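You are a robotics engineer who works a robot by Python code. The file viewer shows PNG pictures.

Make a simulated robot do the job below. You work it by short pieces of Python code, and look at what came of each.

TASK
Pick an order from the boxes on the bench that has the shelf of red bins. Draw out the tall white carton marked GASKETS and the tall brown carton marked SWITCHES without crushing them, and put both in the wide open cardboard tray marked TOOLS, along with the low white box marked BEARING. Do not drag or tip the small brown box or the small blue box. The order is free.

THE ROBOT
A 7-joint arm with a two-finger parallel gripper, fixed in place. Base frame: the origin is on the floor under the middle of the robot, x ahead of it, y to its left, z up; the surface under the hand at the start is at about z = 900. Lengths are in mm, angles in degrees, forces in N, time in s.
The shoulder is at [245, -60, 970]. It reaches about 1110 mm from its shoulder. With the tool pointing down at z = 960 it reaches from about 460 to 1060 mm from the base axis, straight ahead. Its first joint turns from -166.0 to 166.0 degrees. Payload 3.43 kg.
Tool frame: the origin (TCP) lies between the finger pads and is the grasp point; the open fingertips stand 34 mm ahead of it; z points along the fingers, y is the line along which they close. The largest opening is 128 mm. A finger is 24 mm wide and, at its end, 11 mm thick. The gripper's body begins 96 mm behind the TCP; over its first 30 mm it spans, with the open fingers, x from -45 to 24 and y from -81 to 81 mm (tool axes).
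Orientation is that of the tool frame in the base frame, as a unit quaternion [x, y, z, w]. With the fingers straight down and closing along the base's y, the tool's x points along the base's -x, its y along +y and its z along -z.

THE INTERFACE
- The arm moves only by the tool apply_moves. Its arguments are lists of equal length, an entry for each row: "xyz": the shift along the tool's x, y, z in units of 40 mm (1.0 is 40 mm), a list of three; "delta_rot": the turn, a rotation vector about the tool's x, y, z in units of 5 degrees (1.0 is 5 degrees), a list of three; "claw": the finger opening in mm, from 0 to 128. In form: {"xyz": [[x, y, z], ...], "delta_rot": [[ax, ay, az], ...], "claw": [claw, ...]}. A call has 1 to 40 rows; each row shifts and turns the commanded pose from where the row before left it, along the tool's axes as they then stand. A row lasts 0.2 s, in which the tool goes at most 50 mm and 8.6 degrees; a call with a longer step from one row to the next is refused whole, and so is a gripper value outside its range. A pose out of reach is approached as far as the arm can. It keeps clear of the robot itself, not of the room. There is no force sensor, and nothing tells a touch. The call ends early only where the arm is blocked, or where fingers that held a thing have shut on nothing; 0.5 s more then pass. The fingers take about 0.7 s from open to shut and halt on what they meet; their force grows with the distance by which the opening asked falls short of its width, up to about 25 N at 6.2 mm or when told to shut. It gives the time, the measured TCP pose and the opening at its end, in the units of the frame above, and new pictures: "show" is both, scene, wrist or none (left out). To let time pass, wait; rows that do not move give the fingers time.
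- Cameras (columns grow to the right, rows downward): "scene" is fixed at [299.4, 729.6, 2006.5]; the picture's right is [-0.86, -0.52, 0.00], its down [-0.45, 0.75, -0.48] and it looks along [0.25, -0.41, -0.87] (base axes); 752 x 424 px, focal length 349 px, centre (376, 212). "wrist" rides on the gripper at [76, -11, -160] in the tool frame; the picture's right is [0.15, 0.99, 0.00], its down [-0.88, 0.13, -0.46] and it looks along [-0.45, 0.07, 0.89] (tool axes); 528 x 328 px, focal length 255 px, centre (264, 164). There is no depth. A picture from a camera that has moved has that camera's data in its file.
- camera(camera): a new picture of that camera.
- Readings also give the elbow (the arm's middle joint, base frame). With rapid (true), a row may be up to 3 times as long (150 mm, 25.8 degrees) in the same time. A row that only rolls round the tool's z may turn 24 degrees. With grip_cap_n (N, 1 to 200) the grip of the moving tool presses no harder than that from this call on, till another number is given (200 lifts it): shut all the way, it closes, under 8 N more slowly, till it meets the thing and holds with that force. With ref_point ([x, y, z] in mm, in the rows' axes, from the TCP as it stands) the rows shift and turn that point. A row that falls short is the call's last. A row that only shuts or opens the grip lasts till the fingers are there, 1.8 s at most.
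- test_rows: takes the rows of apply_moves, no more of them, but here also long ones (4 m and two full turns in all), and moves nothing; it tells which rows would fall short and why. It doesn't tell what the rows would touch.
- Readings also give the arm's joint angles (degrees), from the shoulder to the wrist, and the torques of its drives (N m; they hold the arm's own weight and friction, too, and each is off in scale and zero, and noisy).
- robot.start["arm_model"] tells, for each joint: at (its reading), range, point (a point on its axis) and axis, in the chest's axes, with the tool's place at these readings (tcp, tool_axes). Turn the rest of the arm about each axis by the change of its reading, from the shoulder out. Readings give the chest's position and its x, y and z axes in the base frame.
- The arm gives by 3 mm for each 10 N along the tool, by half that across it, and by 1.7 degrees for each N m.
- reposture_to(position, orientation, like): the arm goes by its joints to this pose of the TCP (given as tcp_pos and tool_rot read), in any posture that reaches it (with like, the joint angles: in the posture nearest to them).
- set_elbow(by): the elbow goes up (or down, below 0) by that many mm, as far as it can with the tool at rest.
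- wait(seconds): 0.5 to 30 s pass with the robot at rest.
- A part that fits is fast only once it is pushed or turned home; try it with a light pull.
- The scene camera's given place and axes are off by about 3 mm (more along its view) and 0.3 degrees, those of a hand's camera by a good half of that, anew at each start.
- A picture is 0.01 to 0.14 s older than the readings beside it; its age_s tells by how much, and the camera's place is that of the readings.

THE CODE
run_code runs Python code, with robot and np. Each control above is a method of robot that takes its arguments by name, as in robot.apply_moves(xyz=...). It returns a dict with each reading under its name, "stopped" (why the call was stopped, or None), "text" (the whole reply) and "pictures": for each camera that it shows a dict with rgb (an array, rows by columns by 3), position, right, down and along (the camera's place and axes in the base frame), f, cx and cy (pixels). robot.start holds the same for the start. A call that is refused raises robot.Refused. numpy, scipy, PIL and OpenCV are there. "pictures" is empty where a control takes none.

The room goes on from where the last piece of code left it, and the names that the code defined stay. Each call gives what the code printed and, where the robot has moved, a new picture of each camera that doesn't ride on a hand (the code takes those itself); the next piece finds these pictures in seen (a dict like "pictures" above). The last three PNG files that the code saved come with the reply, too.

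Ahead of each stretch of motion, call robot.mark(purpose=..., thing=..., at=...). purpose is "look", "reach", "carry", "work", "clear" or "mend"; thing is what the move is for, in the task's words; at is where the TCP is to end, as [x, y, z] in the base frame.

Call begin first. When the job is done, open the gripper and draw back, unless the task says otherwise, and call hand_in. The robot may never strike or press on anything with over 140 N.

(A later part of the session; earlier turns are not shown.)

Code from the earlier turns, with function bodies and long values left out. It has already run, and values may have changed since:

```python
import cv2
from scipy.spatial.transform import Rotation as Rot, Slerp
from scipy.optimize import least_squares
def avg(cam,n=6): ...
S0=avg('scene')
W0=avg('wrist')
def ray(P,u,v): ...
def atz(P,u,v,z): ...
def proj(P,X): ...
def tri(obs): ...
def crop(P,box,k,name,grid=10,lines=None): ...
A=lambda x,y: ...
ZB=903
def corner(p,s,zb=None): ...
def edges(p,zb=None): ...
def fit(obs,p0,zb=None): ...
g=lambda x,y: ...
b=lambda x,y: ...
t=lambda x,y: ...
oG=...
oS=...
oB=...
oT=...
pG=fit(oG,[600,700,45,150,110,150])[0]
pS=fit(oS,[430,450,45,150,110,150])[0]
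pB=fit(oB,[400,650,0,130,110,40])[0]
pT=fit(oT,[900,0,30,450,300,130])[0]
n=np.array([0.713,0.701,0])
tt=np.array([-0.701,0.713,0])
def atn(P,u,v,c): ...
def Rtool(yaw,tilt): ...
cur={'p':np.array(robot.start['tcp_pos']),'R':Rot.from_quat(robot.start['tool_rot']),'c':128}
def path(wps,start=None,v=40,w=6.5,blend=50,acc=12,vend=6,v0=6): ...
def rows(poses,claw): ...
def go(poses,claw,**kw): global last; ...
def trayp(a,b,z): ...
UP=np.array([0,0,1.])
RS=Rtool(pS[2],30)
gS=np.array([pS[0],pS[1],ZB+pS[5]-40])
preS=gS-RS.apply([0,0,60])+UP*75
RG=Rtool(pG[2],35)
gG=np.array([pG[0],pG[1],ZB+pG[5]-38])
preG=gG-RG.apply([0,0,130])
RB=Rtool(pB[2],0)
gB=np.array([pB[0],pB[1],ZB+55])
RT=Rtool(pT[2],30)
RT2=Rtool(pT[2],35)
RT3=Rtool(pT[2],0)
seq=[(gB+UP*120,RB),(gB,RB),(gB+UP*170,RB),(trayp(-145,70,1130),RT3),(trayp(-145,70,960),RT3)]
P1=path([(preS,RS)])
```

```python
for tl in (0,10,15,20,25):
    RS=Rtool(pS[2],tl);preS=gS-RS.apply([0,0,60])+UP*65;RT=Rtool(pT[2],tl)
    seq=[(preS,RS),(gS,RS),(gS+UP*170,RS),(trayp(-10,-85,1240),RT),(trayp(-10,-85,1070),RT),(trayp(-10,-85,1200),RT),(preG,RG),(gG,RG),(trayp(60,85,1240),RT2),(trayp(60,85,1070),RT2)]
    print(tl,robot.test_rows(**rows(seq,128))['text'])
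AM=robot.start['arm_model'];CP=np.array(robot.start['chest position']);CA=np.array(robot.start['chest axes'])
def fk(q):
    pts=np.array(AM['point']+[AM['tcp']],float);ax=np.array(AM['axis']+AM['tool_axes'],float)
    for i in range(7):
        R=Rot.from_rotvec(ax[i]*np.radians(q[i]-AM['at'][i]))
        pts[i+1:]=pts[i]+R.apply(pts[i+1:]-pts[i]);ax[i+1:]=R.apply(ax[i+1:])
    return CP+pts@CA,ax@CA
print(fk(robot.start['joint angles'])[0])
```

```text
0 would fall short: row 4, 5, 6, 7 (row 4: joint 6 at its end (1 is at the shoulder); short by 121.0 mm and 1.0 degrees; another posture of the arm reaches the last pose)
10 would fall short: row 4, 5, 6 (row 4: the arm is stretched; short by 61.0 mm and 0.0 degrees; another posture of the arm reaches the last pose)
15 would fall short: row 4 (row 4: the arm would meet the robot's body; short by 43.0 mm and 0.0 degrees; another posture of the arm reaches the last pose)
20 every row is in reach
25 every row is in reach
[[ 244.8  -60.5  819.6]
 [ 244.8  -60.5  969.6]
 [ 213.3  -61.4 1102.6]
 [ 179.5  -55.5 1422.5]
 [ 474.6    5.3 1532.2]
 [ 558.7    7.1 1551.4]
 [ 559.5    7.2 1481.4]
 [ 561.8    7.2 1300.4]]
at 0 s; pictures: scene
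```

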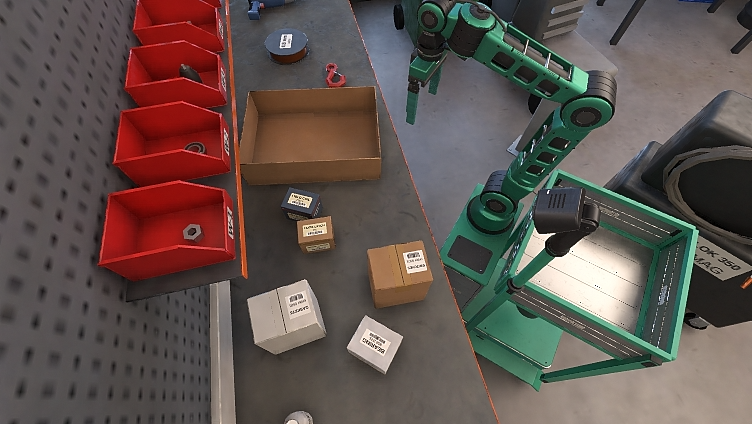

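```python
TS=22
RS=Rtool(pS[2],TS);preS=gS-RS.apply([0,0,60])+UP*60
print('finger px',proj(S0,[579.8,7.6+69,1292.8-34]),proj(S0,[579.8,7.6-69,1292.8-34]))
P1=path([(preS+np.array([0,-15,45]),RS),(preS,RS)],blend=100)
tr=robot.test_rows(**rows(P1+[(gS,RS),(gS+UP*170,RS),(trayp(-10,-85,1240),Rtool(pT[2],TS))],128))['text'];print(tr)
assert tr.startswith('every')
robot.mark(purpose='reach',thing='tall brown carton marked SWITCHES',at=gS.tolist())
go(P1,128)
W1=avg('wrist');S1=avg('scene')
crop(W1,(0,0,528,328),3,'a.png',grid=50,lines=edges(pS))
crop(W1,(0,0,528,328),3,'b.png',grid=50)
```

```text
finger px [410.3 123. ] [432.1  93.6]
every row is in reach
rows 15 stopped None tcp [400.3, 394.7, 1183.7] err [-1.   0.6  1.1] [ 0.2 -0.1 -0. ] w 127.9
 q [-58.9, -5.6, 25.4, 102.3, 30.2, 62.8, 13.8] tau [0.2, -10.38, 0.25, -12.94, 0.27, -0.39, -0.01] elbow [225.9, -58.4, 1425.0]
at 4 s; pictures: scene, a.png, b.png
```

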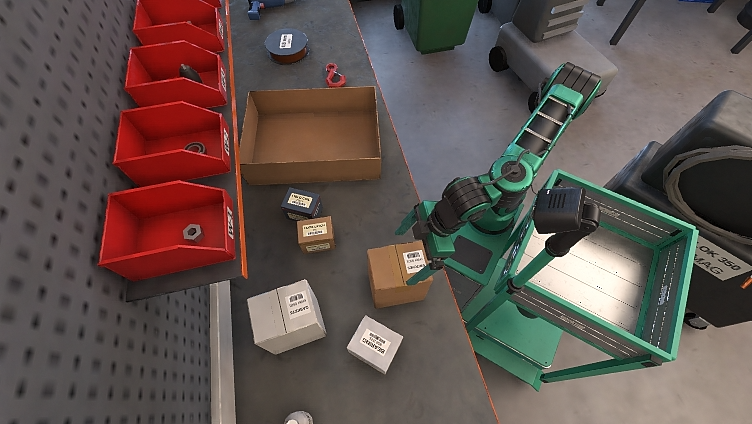

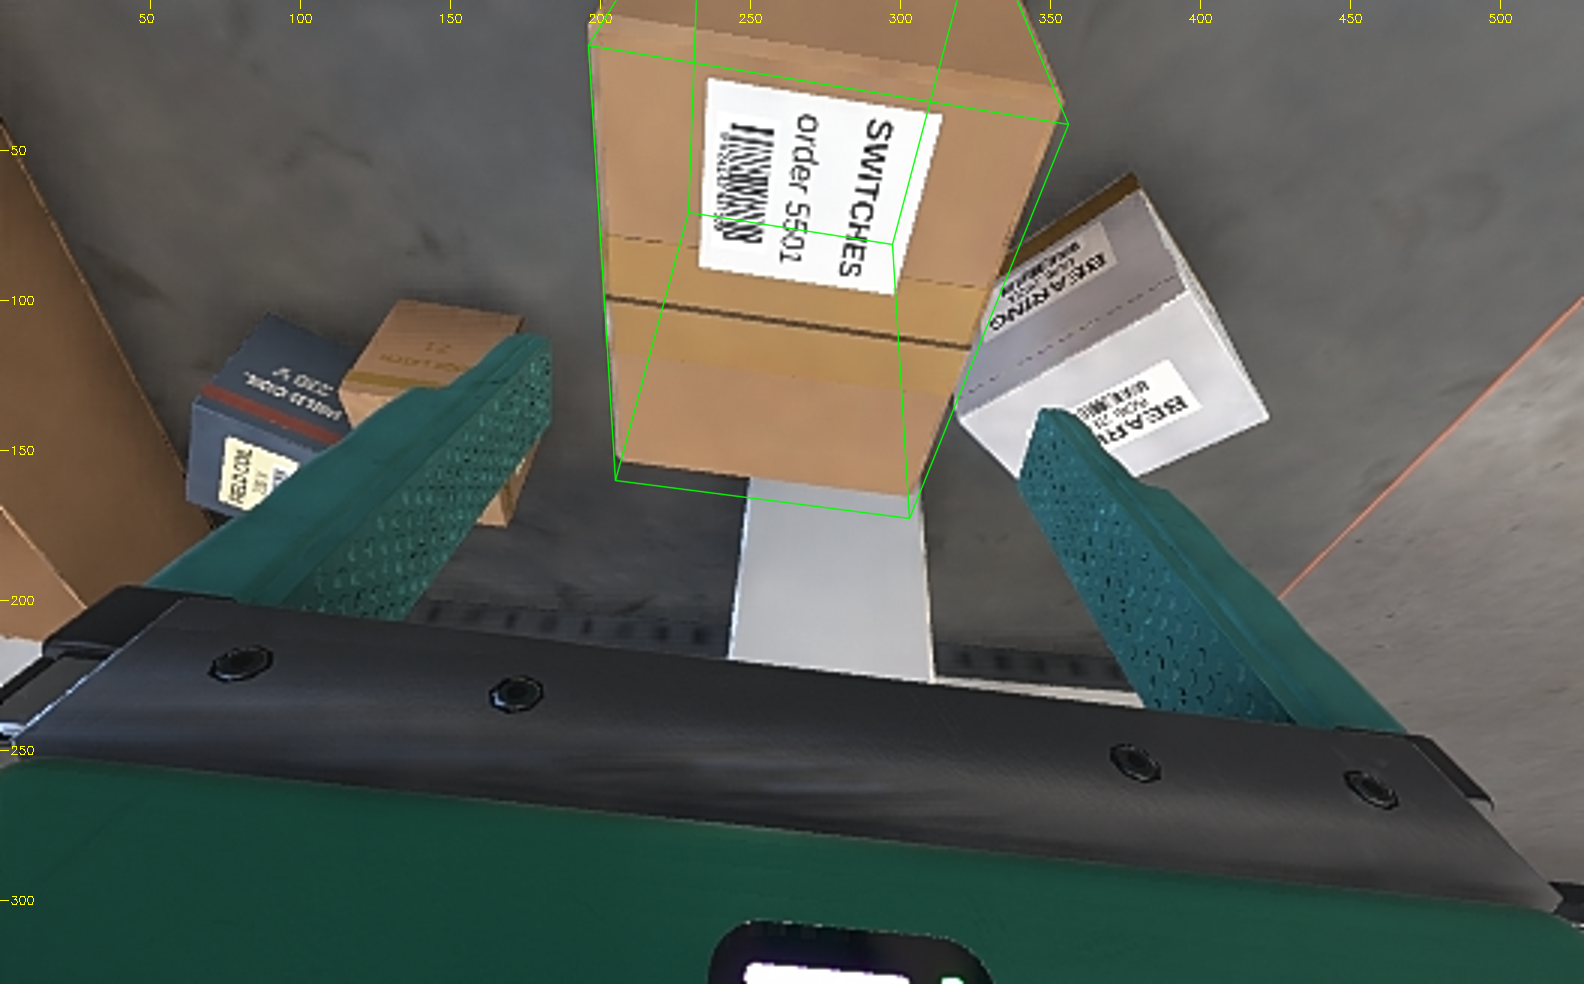

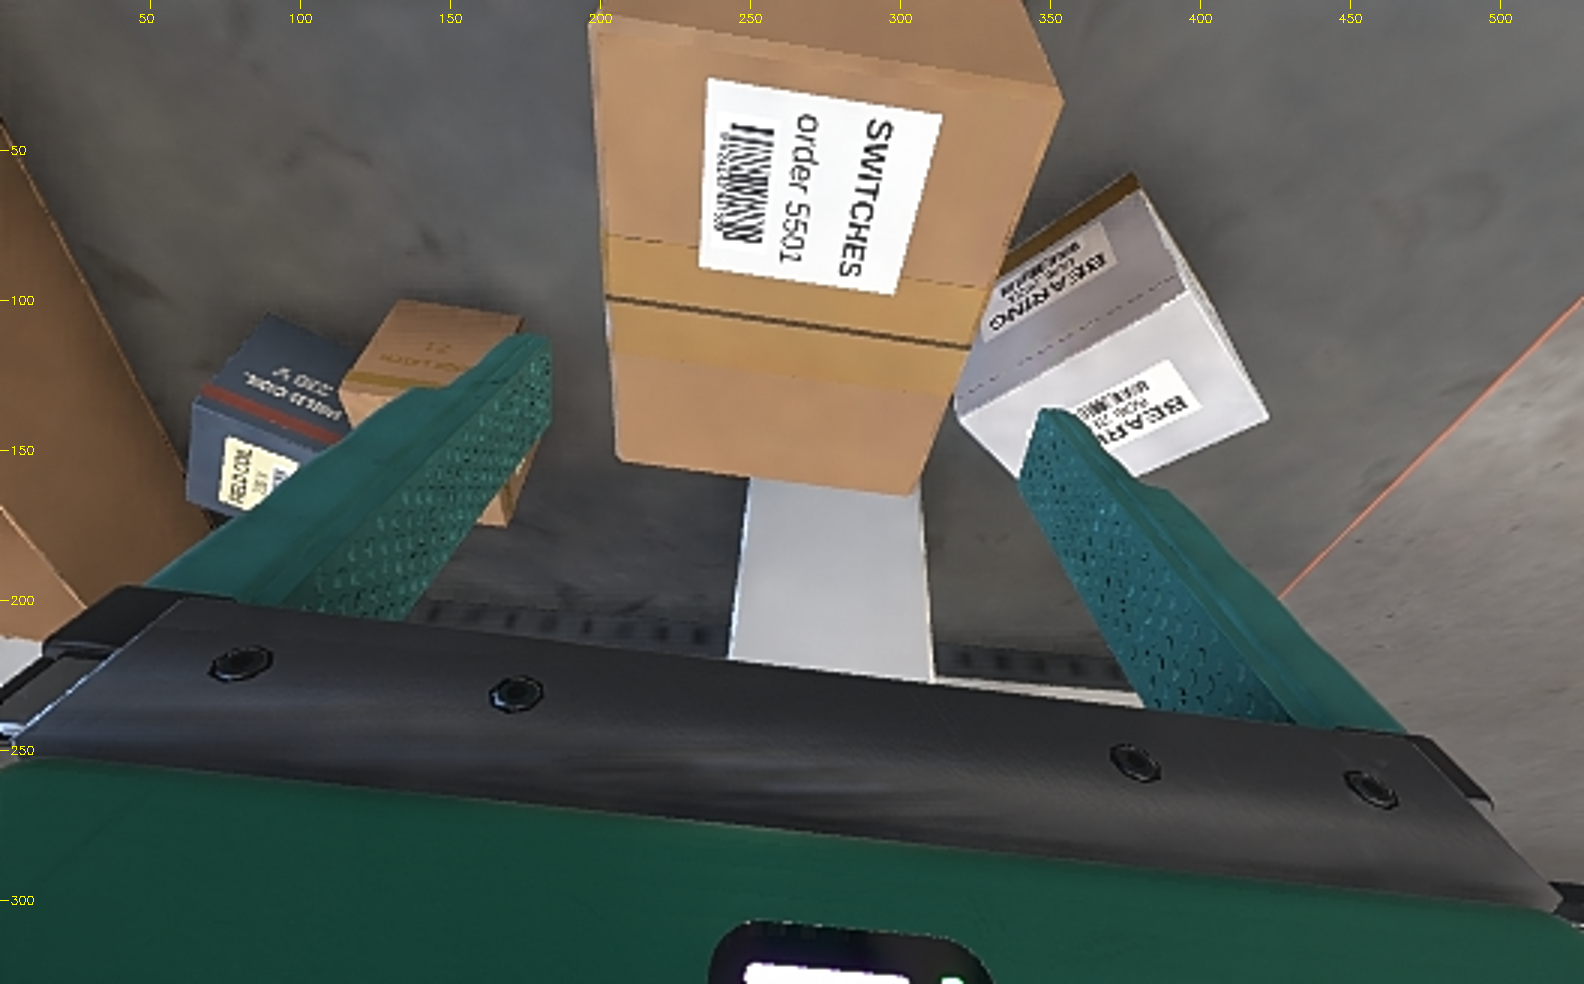

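```python
w3=lambda x,y:np.array([x/3,y/3])
oS1=[(W1,(-1,-1,1),w3(588,18)),(W1,(-1,1,1),w3(1066,98)),(W1,(1,1,1),w3(913,495)),(W1,(1,-1,1),w3(616,459)),(W0,(1,-1,0),w3(1396,217))]
r=fit(oS+oS1,list(pS)+[903]);print('S all',*r)
for zb in (895,900,903,906): print(zb,*fit(oS+oS1*3,list(pS),zb))
oB1=[(W1,(-1,-1,0),w3(1133,172)),(W1,(-1,-1,1),w3(1196,289)),(W1,(-1,1,1),w3(1270,417)),(W1,(1,-1,1),w3(957,420))]
print('B',*fit(oB+oB1,list(pB)+[903]))
for s,uv in [((1,1,1),w3(913,495)),((1,-1,1),w3(616,459)),((-1,1,1),w3(1066,98)),((-1,-1,1),w3(588,18))]:
    o=[x for x in oS if x[1]==s][0];print(s,tri([(S0,*o[2]),(W1,*uv)]))
print('small brown bottom',tri([(W0,1285/3,408/3),(W1,524/3,317/3)]),tri([(W0,1186/3,461/3),(W1,398/3,299/3)]))
Rm=Rot.from_quat(last['tool_rot']);pm=np.array(last['tcp_pos'])
fl=[(pm+Rm.apply([-12,s*64,34]),pm+Rm.apply([12,s*64,34])) for s in(1,-1)]+[(pm+Rm.apply([x,s*64,34]),pm+Rm.apply([x,s*64,-60])) for s in(1,-1) for x in (12,-12)]
crop(W1,(130,80,400,230),6,'a.png',lines=fl)
```

```text
S all [416.4 406.7  41.7 157.7 119.7 191.7 906.5] 1.729211955248374
895 [415.8 406.8  42.  157.7 118.9 203.6] 3.866381459587842
900 [415.7 406.5  41.9 157.3 119.  198.8] 2.4534059622127984
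903 [415.7 406.4  41.8 157.  119.1 195.9] 1.7877478000357883
906 [415.6 406.2  41.7 156.7 119.2 193.1] 1.9011296405648181
B [376.1 602.3   1.2 122.8  98.8 107.6 901.7] 1.48417319832663
(1, 1, 1) (array([ 437.3,  503.2, 1098.1]), [array([0.6, 0.9]), array([-2.2,  0.8])])
(1, -1, 1) (array([ 518.8,  415.2, 1095.9]), [array([0.1, 0.4]), array([-1.1,  0.3])])
(-1, 1, 1) (array([ 318.2,  398.6, 1099.2]), [array([0.2, 0.1]), array([-0.7,  0.5])])
(-1, -1, 1) (array([ 398.4,  308.9, 1097.6]), [array([0.2, 0.3]), array([-1.5,  0.4])])
small brown bottom (array([652.9, 400.1, 904.6]), [array([-0.3, -0.4]), array([0.1, 0.5])]) (array([705.5, 340.9, 905.5]), [array([-0.5, -0.6]), array([0.1, 1. ])])
at 4 s; pictures: a.png
```

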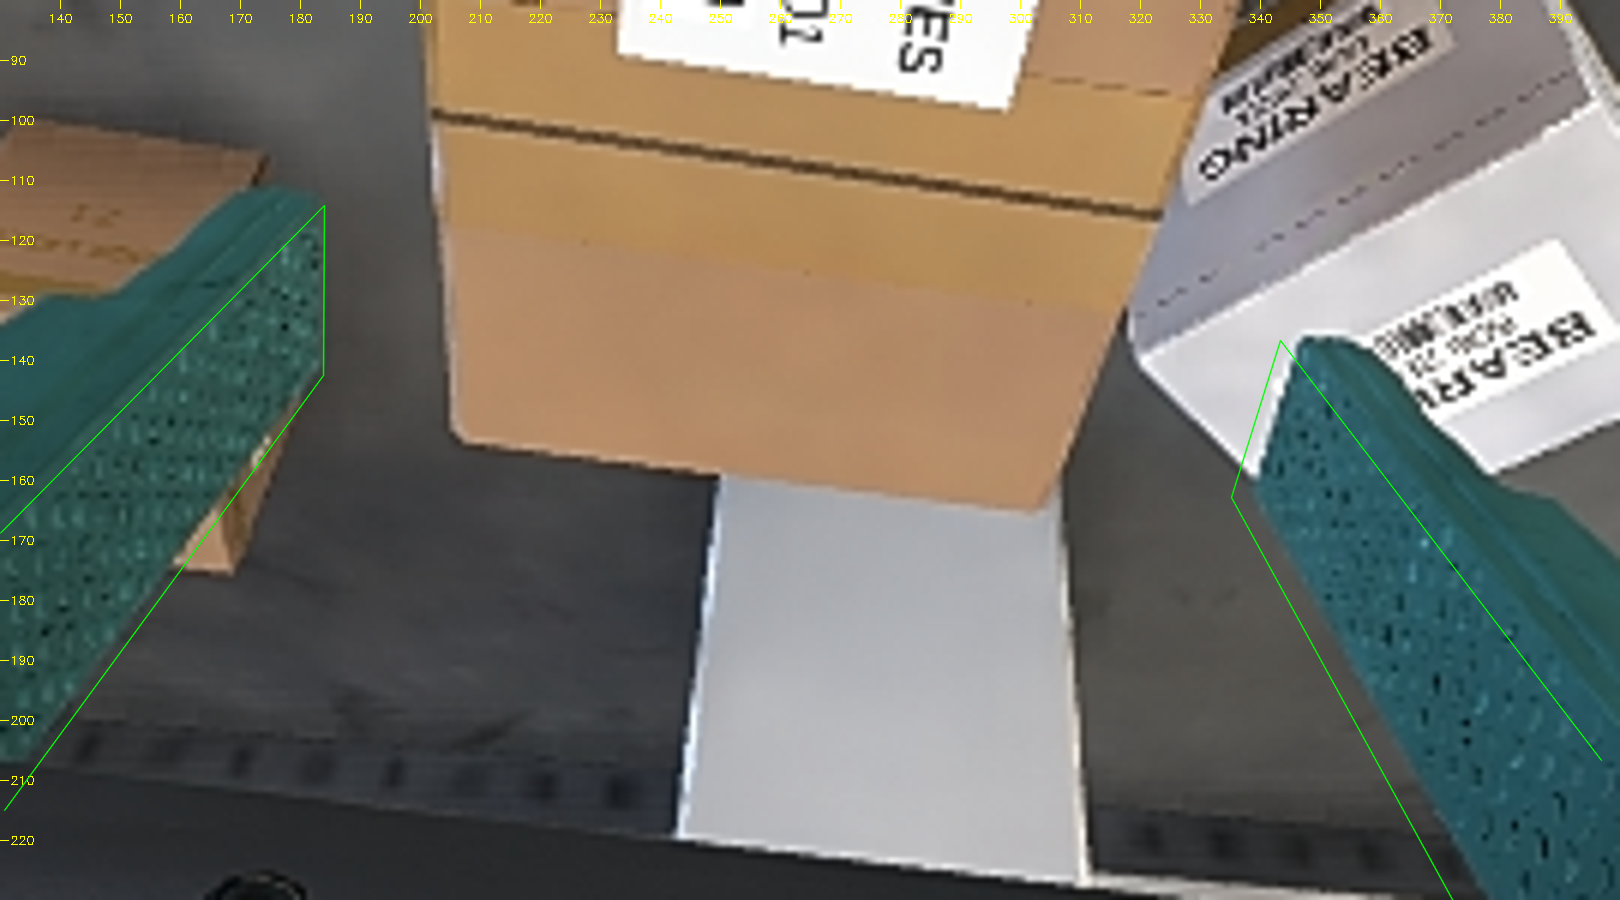

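```python
ZB=904
def wcal(P):
    P=dict(P);P['cx']=P['cx']+1.5;return P
W1c=wcal(W1)
oS1c=[(W1c,s,uv) for P,s,uv in oS1[:4]]
pS,e=fit(oS+oS1c*3,list(pS));print(pS,e)
off=cur['p']-np.array(last['tcp_pos'])
gS=np.array([pS[0],pS[1],ZB+pS[5]-42])+off*[1,1,0];RS=Rtool(pS[2],TS);print(gS,'lateral change',(gS-cur['p'])@RS.apply([0,1,0]))
robot.mark(purpose='reach',thing='tall brown carton marked SWITCHES',at=gS.tolist())
go(path([(gS,RS)],v=20,acc=7,vend=4),128)
W2=avg('wrist',3)
crop(W2,(0,0,528,328),3,'a.png',grid=50,lines=edges(pS))
```

```text
[418.1 406.6  41.5 158.8 120.9 192.5] 1.4006541665805798
[ 419.1  406.  1054.5] lateral change -2.939498820387252
rows 9 stopped None tcp [418.0, 405.9, 1055.1] err [-1.1 -0.1  0.6] [ 0.1 -0.3 -0.3] w 127.9
 q [-58.8, -1.1, 23.4, 116.5, 21.0, 45.2, 23.3] tau [0.46, -13.03, 0.31, -11.89, 0.33, -0.48, 0.05] elbow [244.7, -22.9, 1426.3]
at 6 s; pictures: scene, a.png
```

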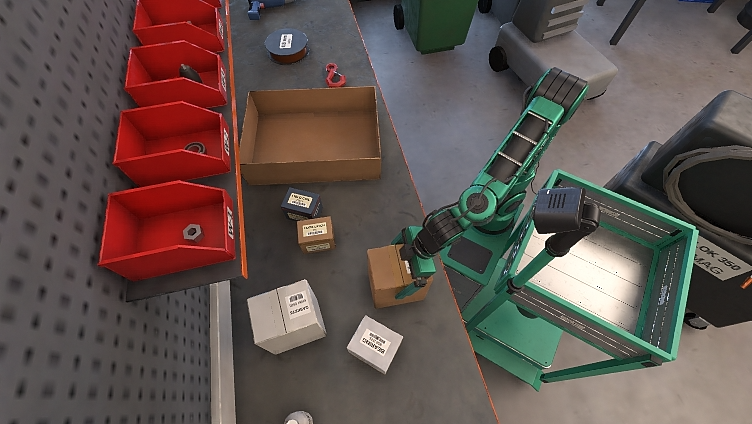

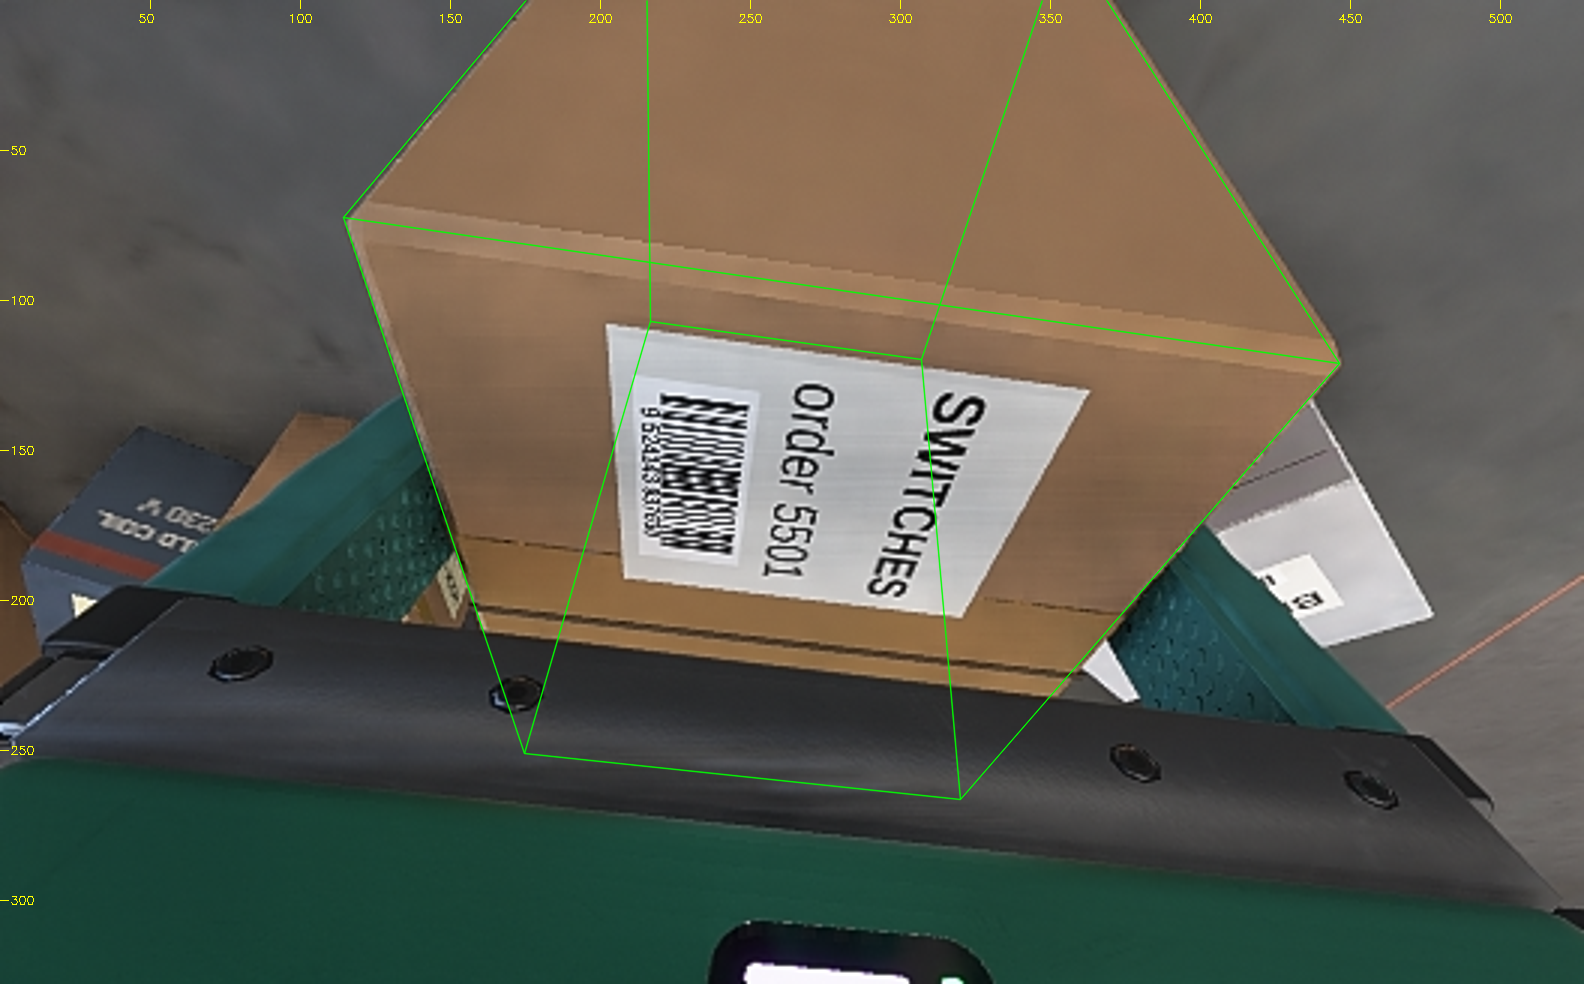

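```python
def here(n=1): return [(cur['p'].copy(),cur['R'])]*n
def slip(Pa,Pb,box):
    x0,y0,x1,y1=box
    a=cv2.cvtColor(Pa['rgb'],cv2.COLOR_RGB2GRAY);b=cv2.cvtColor(Pb['rgb'],cv2.COLOR_RGB2GRAY)
    m=cv2.matchTemplate(b,a[y0:y1,x0:x1],cv2.TM_CCOEFF_NORMED);_,sc,_,l=cv2.minMaxLoc(m);return (l[0]-x0,l[1]-y0,round(sc,2))
go(here(),0,grip_cap_n=10)
W3=avg('wrist',3)
crop(W3,(0,0,528,328),2,'a.png',grid=50)
if last['gripper_width']>110:
    plS=trayp(-10,-80,gS[2]+4)
    robot.mark(purpose='carry',thing='tall brown carton marked SWITCHES',at=plS.tolist())
    go(path([(gS+UP*35,RS)],v=14,acc=6,v0=4,vend=8),0)
    W4=avg('wrist',3);print(slip(W3,W4,(195,100,370,210)))
    crop(W4,(0,0,528,328),2,'b.png',grid=50)
```

```text
rows 1 stopped None tcp [417.7, 406.2, 1054.9] err [-1.4  0.2  0.4] [ 0.2  0.  -0.1] w 119.0
 q [-58.8, -1.1, 23.4, 116.5, 21.0, 45.2, 23.3] tau [0.86, -14.08, 0.19, -12.1, 0.34, -0.51, 0.03] elbow [244.7, -22.9, 1426.3]
rows 4 stopped None tcp [417.2, 406.4, 1090.3] err [-1.9  0.4  0.8] [-0.1 -0.2 -0.2] w 119.0
 q [-58.5, -2.2, 23.7, 112.4, 22.7, 50.3, 20.8] tau [0.09, -15.43, 0.31, -14.47, 0.55, -0.87, 0.03] elbow [243.9, -34.7, 1425.6]
(0, 0, 1.0)
at 9 s; pictures: scene, a.png, b.png
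```

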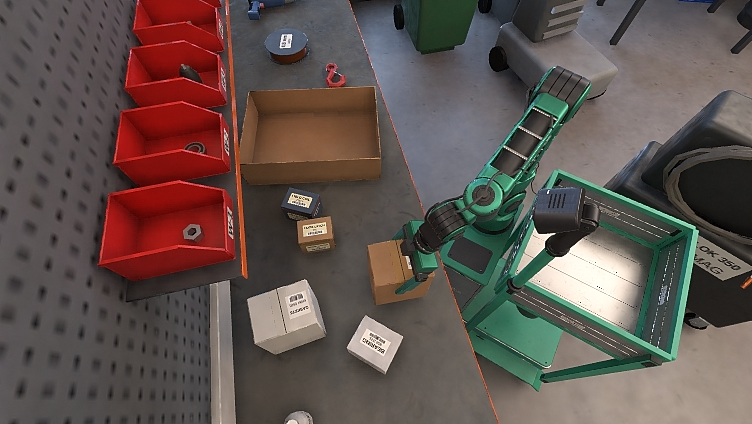

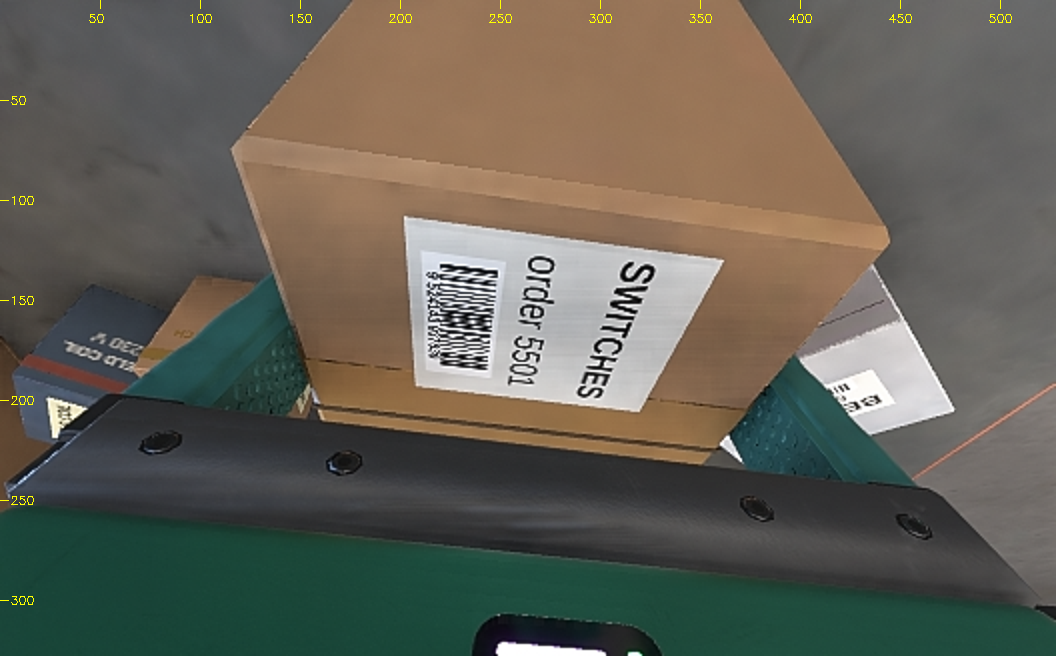

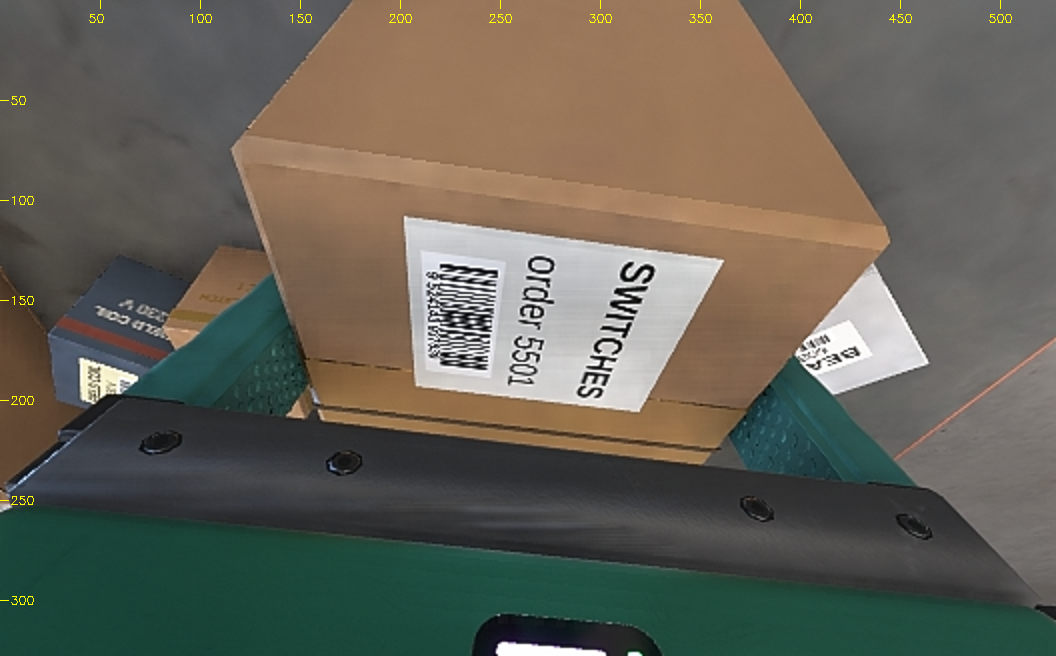

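```python
RT=Rtool(pT[2],TS);zc=gS[2]+178
P=path([(np.r_[gS[:2]+[25,-15],zc],RS),(np.r_[plS[:2],zc],RT),(plS,RT)],v=40,acc=8,v0=8,vend=3,blend=[110,55])
tr=robot.test_rows(**rows(P,0))['text'];print(len(P),tr)
assert tr.startswith('every')
go(P,0)
W5=avg('wrist',3);S5=avg('scene',3);print(slip(W3,W5,(195,100,370,210)))
crop(W5,(0,0,528,328),2,'a.png',grid=50)
crop(S5,(220,40,440,220),5,'b.png',grid=20)
```

```text
29 every row is in reach
rows 29 stopped None tcp [1013.8, -1.6, 1060.4] err [-1.9  0.3  1.9] [ 0.  -0.2 -0.1] w 119.0
 q [-5.6, 34.6, -19.7, 64.1, -49.1, 54.4, 3.7] tau [0.02, -36.33, -0.82, -14.16, 0.08, -0.96, 0.09] elbow [534.8, -46.9, 1324.6]
(0, 0, 0.84)
at 15 s; pictures: scene, a.png, b.png
```

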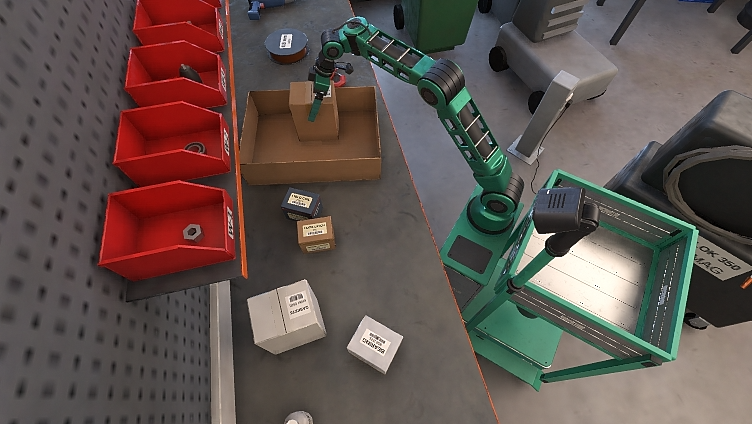

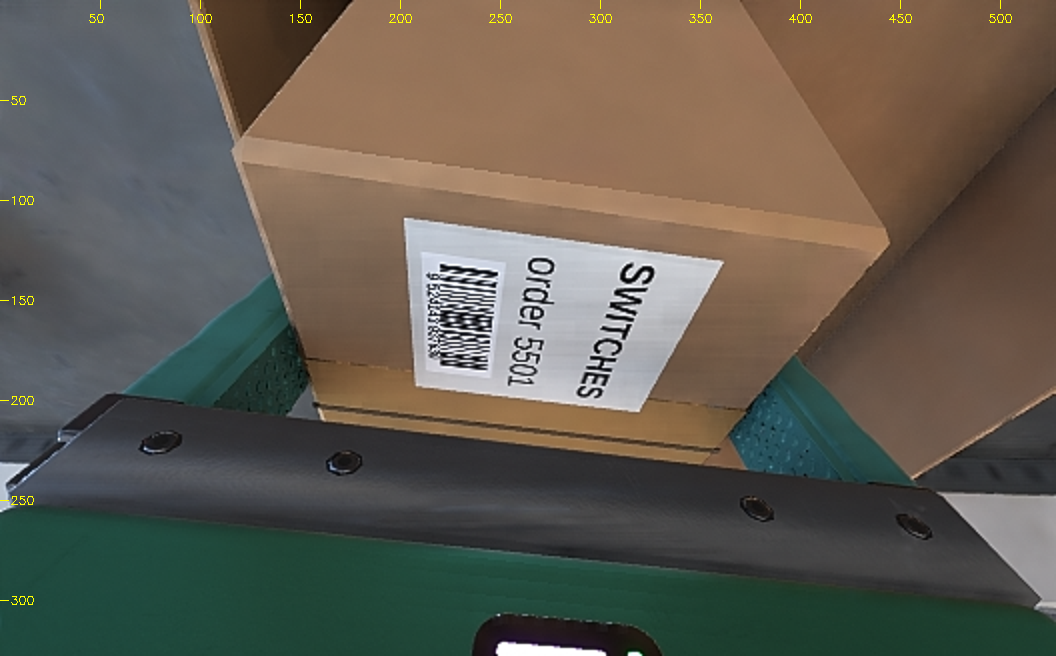

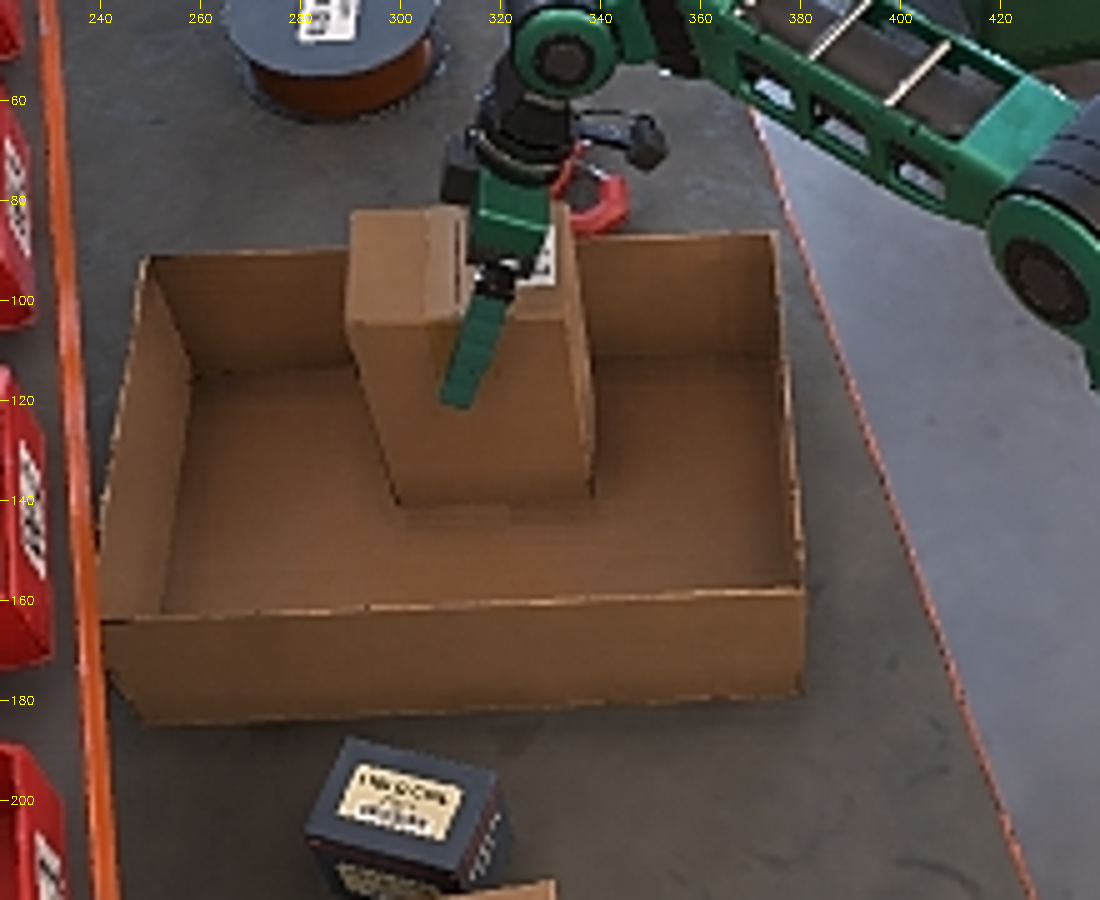

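```python
def fitH(obs,p0,H):
    f=lambda p:np.concatenate([proj(P,corner(np.r_[p,H],s))-uv for P,s,uv in obs])
    r=least_squares(f,p0[:5]);return np.r_[r.x,H],np.abs(r.fun).max()
print(fitH(oS[:4],pS,193),pS)
pG,e=fitH(oG[:4],pG,193);print(pG,e)
TG=35
RG=Rtool(pG[2],TG);gG=np.array([pG[0],pG[1],ZB+193-40]);preG=gG-RG.apply([0,0,90])+UP*45
print(preG,preG@n,preG@tt)
go([(plS-UP*2.5,RT)],0)
outS=cur['p']-RT.apply([0,0,60])+UP*95
robot.mark(purpose='clear',thing='tall brown carton marked SWITCHES',at=outS.tolist())
go(here(),128)
W6=avg('wrist',3);print(slip(W3,W6,(195,100,370,210)))
P=path([(outS,RT),(preG+np.array([-10,-30,25]),RG),(preG,RG)],v=42,acc=10,blend=[55,60])
tr=robot.test_rows(**rows(P+[(gG,RG)],128))['text'];print(len(P),tr)
assert tr.startswith('every') and last['gripper_width']>126
k=next(i for i,(p,_) in enumerate(P) if p[2]>1160)+1
go(P[:k],128)
robot.mark(purpose='reach',thing='tall white carton marked GASKETS',at=gG.tolist())
go(P[k:],128)
W7=avg('wrist');S7=avg('scene')
crop(wcal(W7),(0,0,528,328),3,'a.png',grid=50,lines=edges(pG))
crop(W7,(170,0,380,170),7,'b.png',grid=20)
```

```text
(array([419.4, 405.5,  41.5, 160.3, 119.4, 193. ]), np.float64(0.4988209519940483)) [418.1 406.6  41.5 158.8 120.9 192.5]
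[619.2 672.1  50.3 159.2 119.5 193. ] 0.5747215028299024
[ 586.3  632.3 1175.7] 861.2557431896463 39.877874887010925
rows 1 stopped None tcp [1013.4, -1.5, 1060.1] err [-2.3  0.4  4.1] [ 0.2 -0.3  0.1] w 119.0
 q [-5.8, 34.4, -20.0, 64.5, -49.0, 53.9, 3.5] tau [-0.41, -33.6, 0.19, -12.32, -0.33, -0.63, 0.03] elbow [535.1, -46.6, 1325.9]
rows 1 stopped None tcp [1013.8, -1.8, 1058.1] err [-1.9  0.1  2.1] [ 0.1  0.1 -0. ] w 128.1
 q [-5.4, 34.8, -19.4, 63.9, -49.2, 54.5, 3.9] tau [0.18, -33.01, -1.39, -12.17, 0.18, -0.39, 0.09] elbow [537.4, -44.6, 1324.3]
(1, 0, 0.82)
26 every row is in reach
rows 5 stopped None tcp [996.2, -7.3, 1180.0] err [-2.   1.3  1.6] [-0.   0.2 -0. ] w 128.1
 q [8.2, 35.2, 5.0, 45.2, -52.9, 76.5, 14.9] tau [0.17, -32.49, 1.57, -11.47, 0.16, -0.51, 0.03] elbow [538.5, -97.4, 1318.2]
rows 21 stopped None tcp [583.9, 631.7, 1177.0] err [-2.4 -0.6  1.3] [ 0.1 -0.1 -0.2] w 128.1
 q [-80.9, 24.2, -18.0, 70.1, 4.4, 52.5, 11.9] tau [-0.15, -28.6, -1.96, -12.53, 0.42, -0.75, 0.03] elbow [294.7, 161.0, 1370.4]
at 24 s; pictures: scene, a.png, b.png
```

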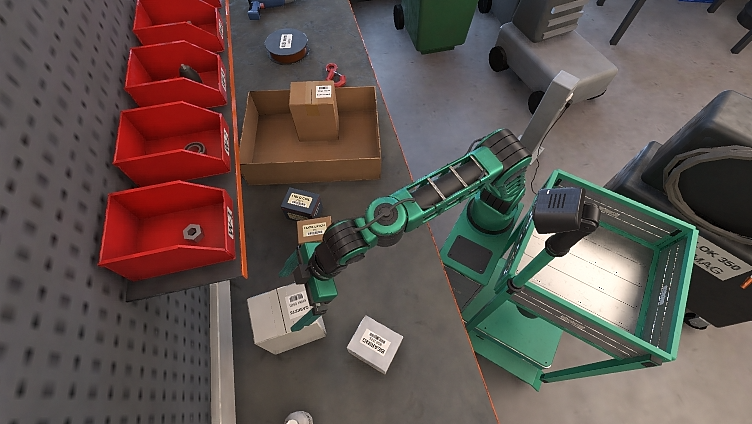

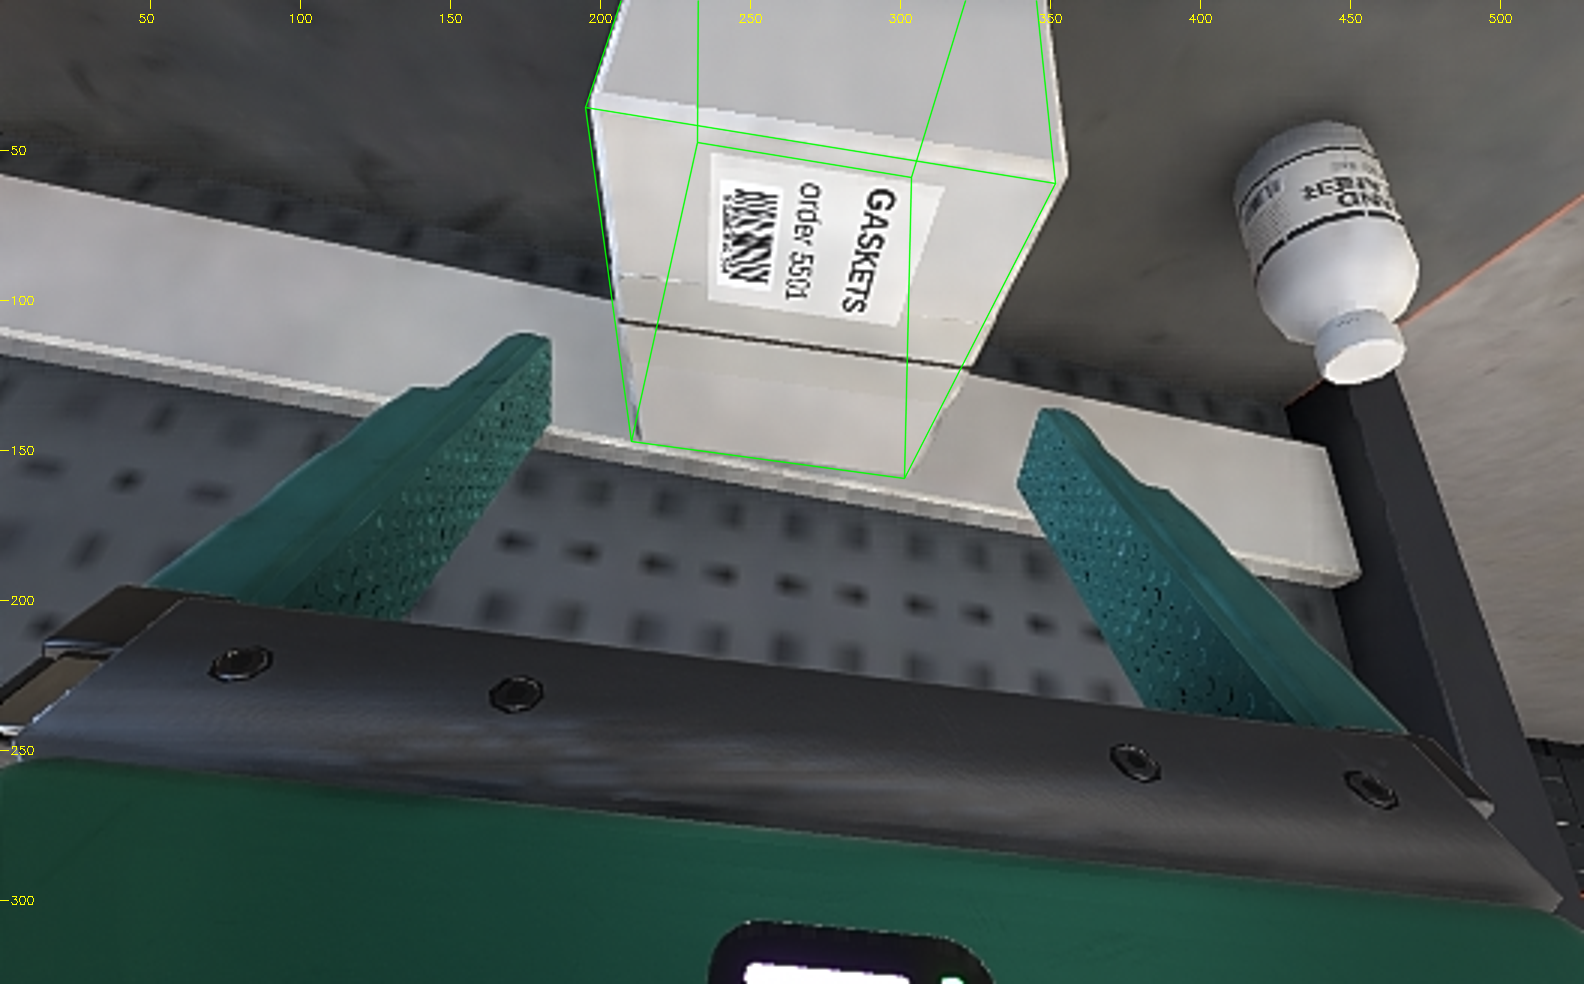

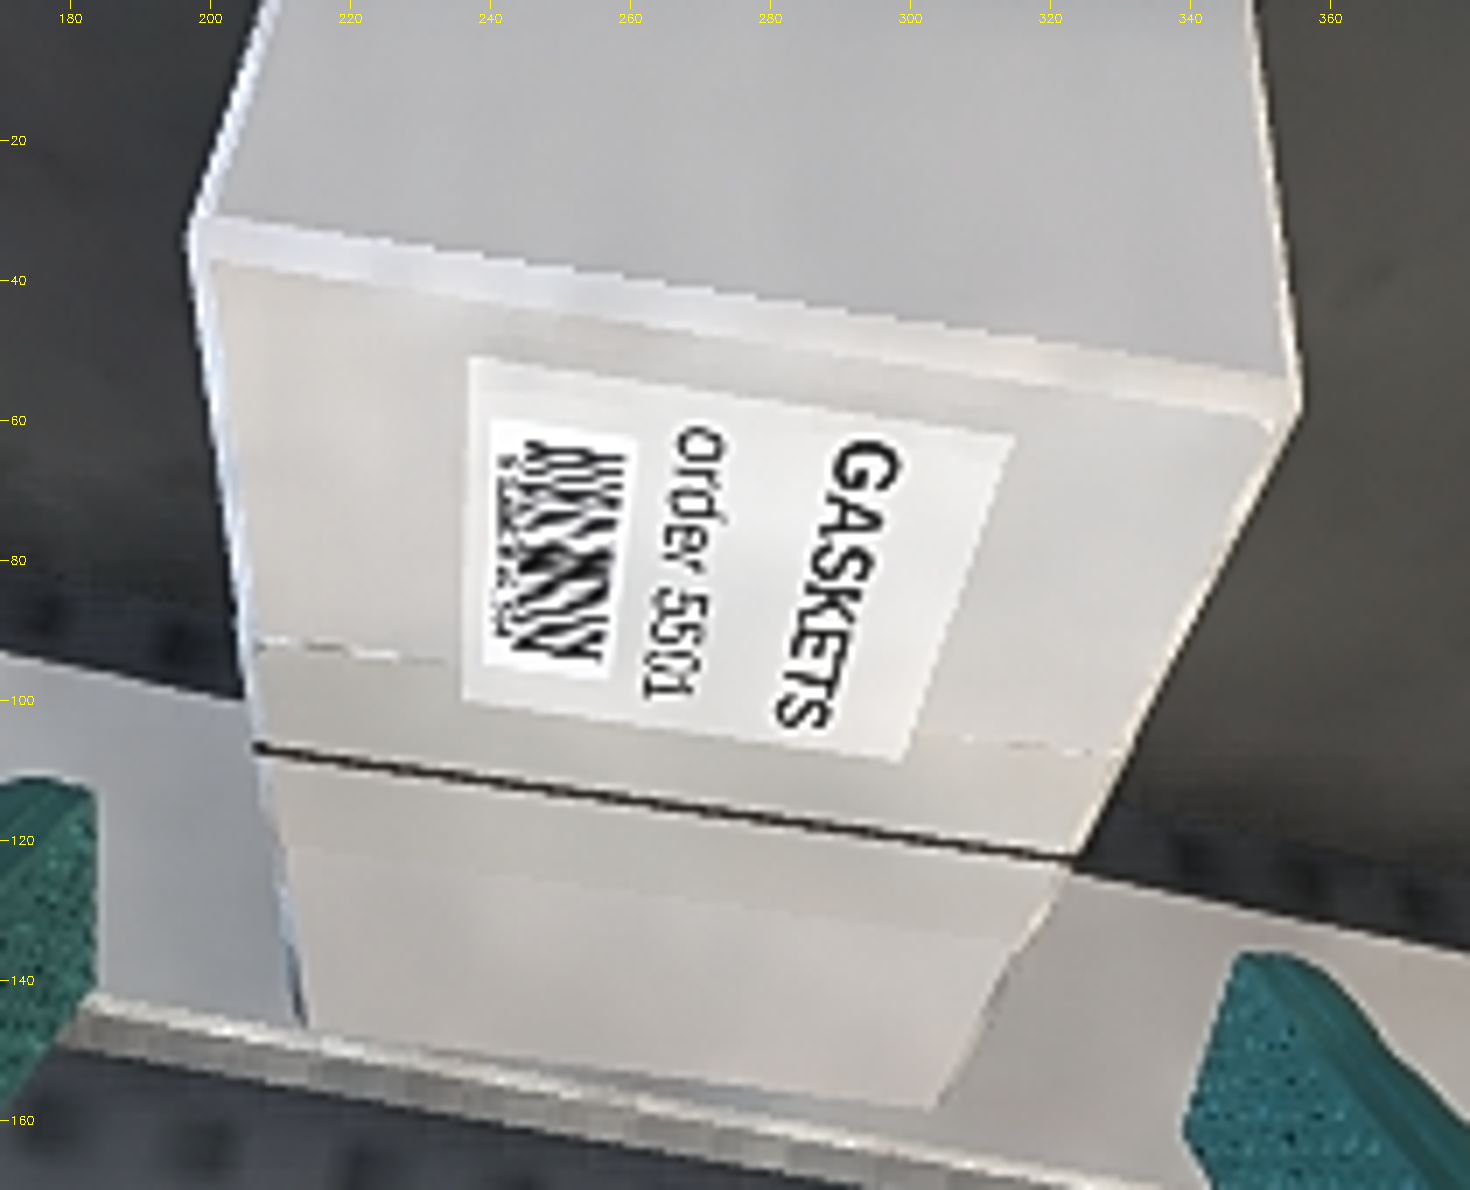

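```python
w7=lambda x,y:np.array([170+x/7,y/7]);W7c=wcal(W7)
oG1=[(W7c,(-1,-1,1),w7(183,236)),(W7c,(-1,1,1),w7(1307,402)),(W7c,(1,1,1),w7(934,1111)),(W7c,(1,-1,1),w7(298,1026))]
pG2,e=fit(oG+oG1*3,list(pG));print(pG2,e)
assert np.linalg.norm(pG2[:2]-pG[:2])<6 and abs(pG2[2]-pG[2])<2
pG=pG2
off=cur['p']-np.array(last['tcp_pos'])
RG=Rtool(pG[2],TG)
gG=np.array([pG[0],pG[1],ZB+pG[5]-38])+off*[1,1,0]+3*np.array([np.cos(np.radians(pG[2])),np.sin(np.radians(pG[2])),0])
print(gG,'lateral change',(gG-cur['p'])@RG.apply([0,1,0]))
robot.mark(purpose='reach',thing='tall white carton marked GASKETS',at=gG.tolist())
go(path([(gG,RG)],v=20,acc=7,vend=4),128)
W8=avg('wrist',3)
crop(wcal(W8),(0,0,528,328),3,'a.png',grid=50,lines=edges(pG))
```

```text
[616.5 672.3  50.8 160.7 120.6 192.4] 1.5436944470768594
[ 620.7  675.2 1058.4] lateral change 0.43005124631621333
rows 9 stopped None tcp [618.7, 677.0, 1060.5] err [-2.   1.8  2.1] [-0.2  0.2 -0.2] w 128.1
 q [-76.0, 32.7, -14.6, 72.4, 2.0, 41.5, 13.4] tau [0.18, -31.94, -1.67, -13.09, 0.29, -0.61, 0.05] elbow [320.9, 208.9, 1334.6]
at 26 s; pictures: scene, a.png
```

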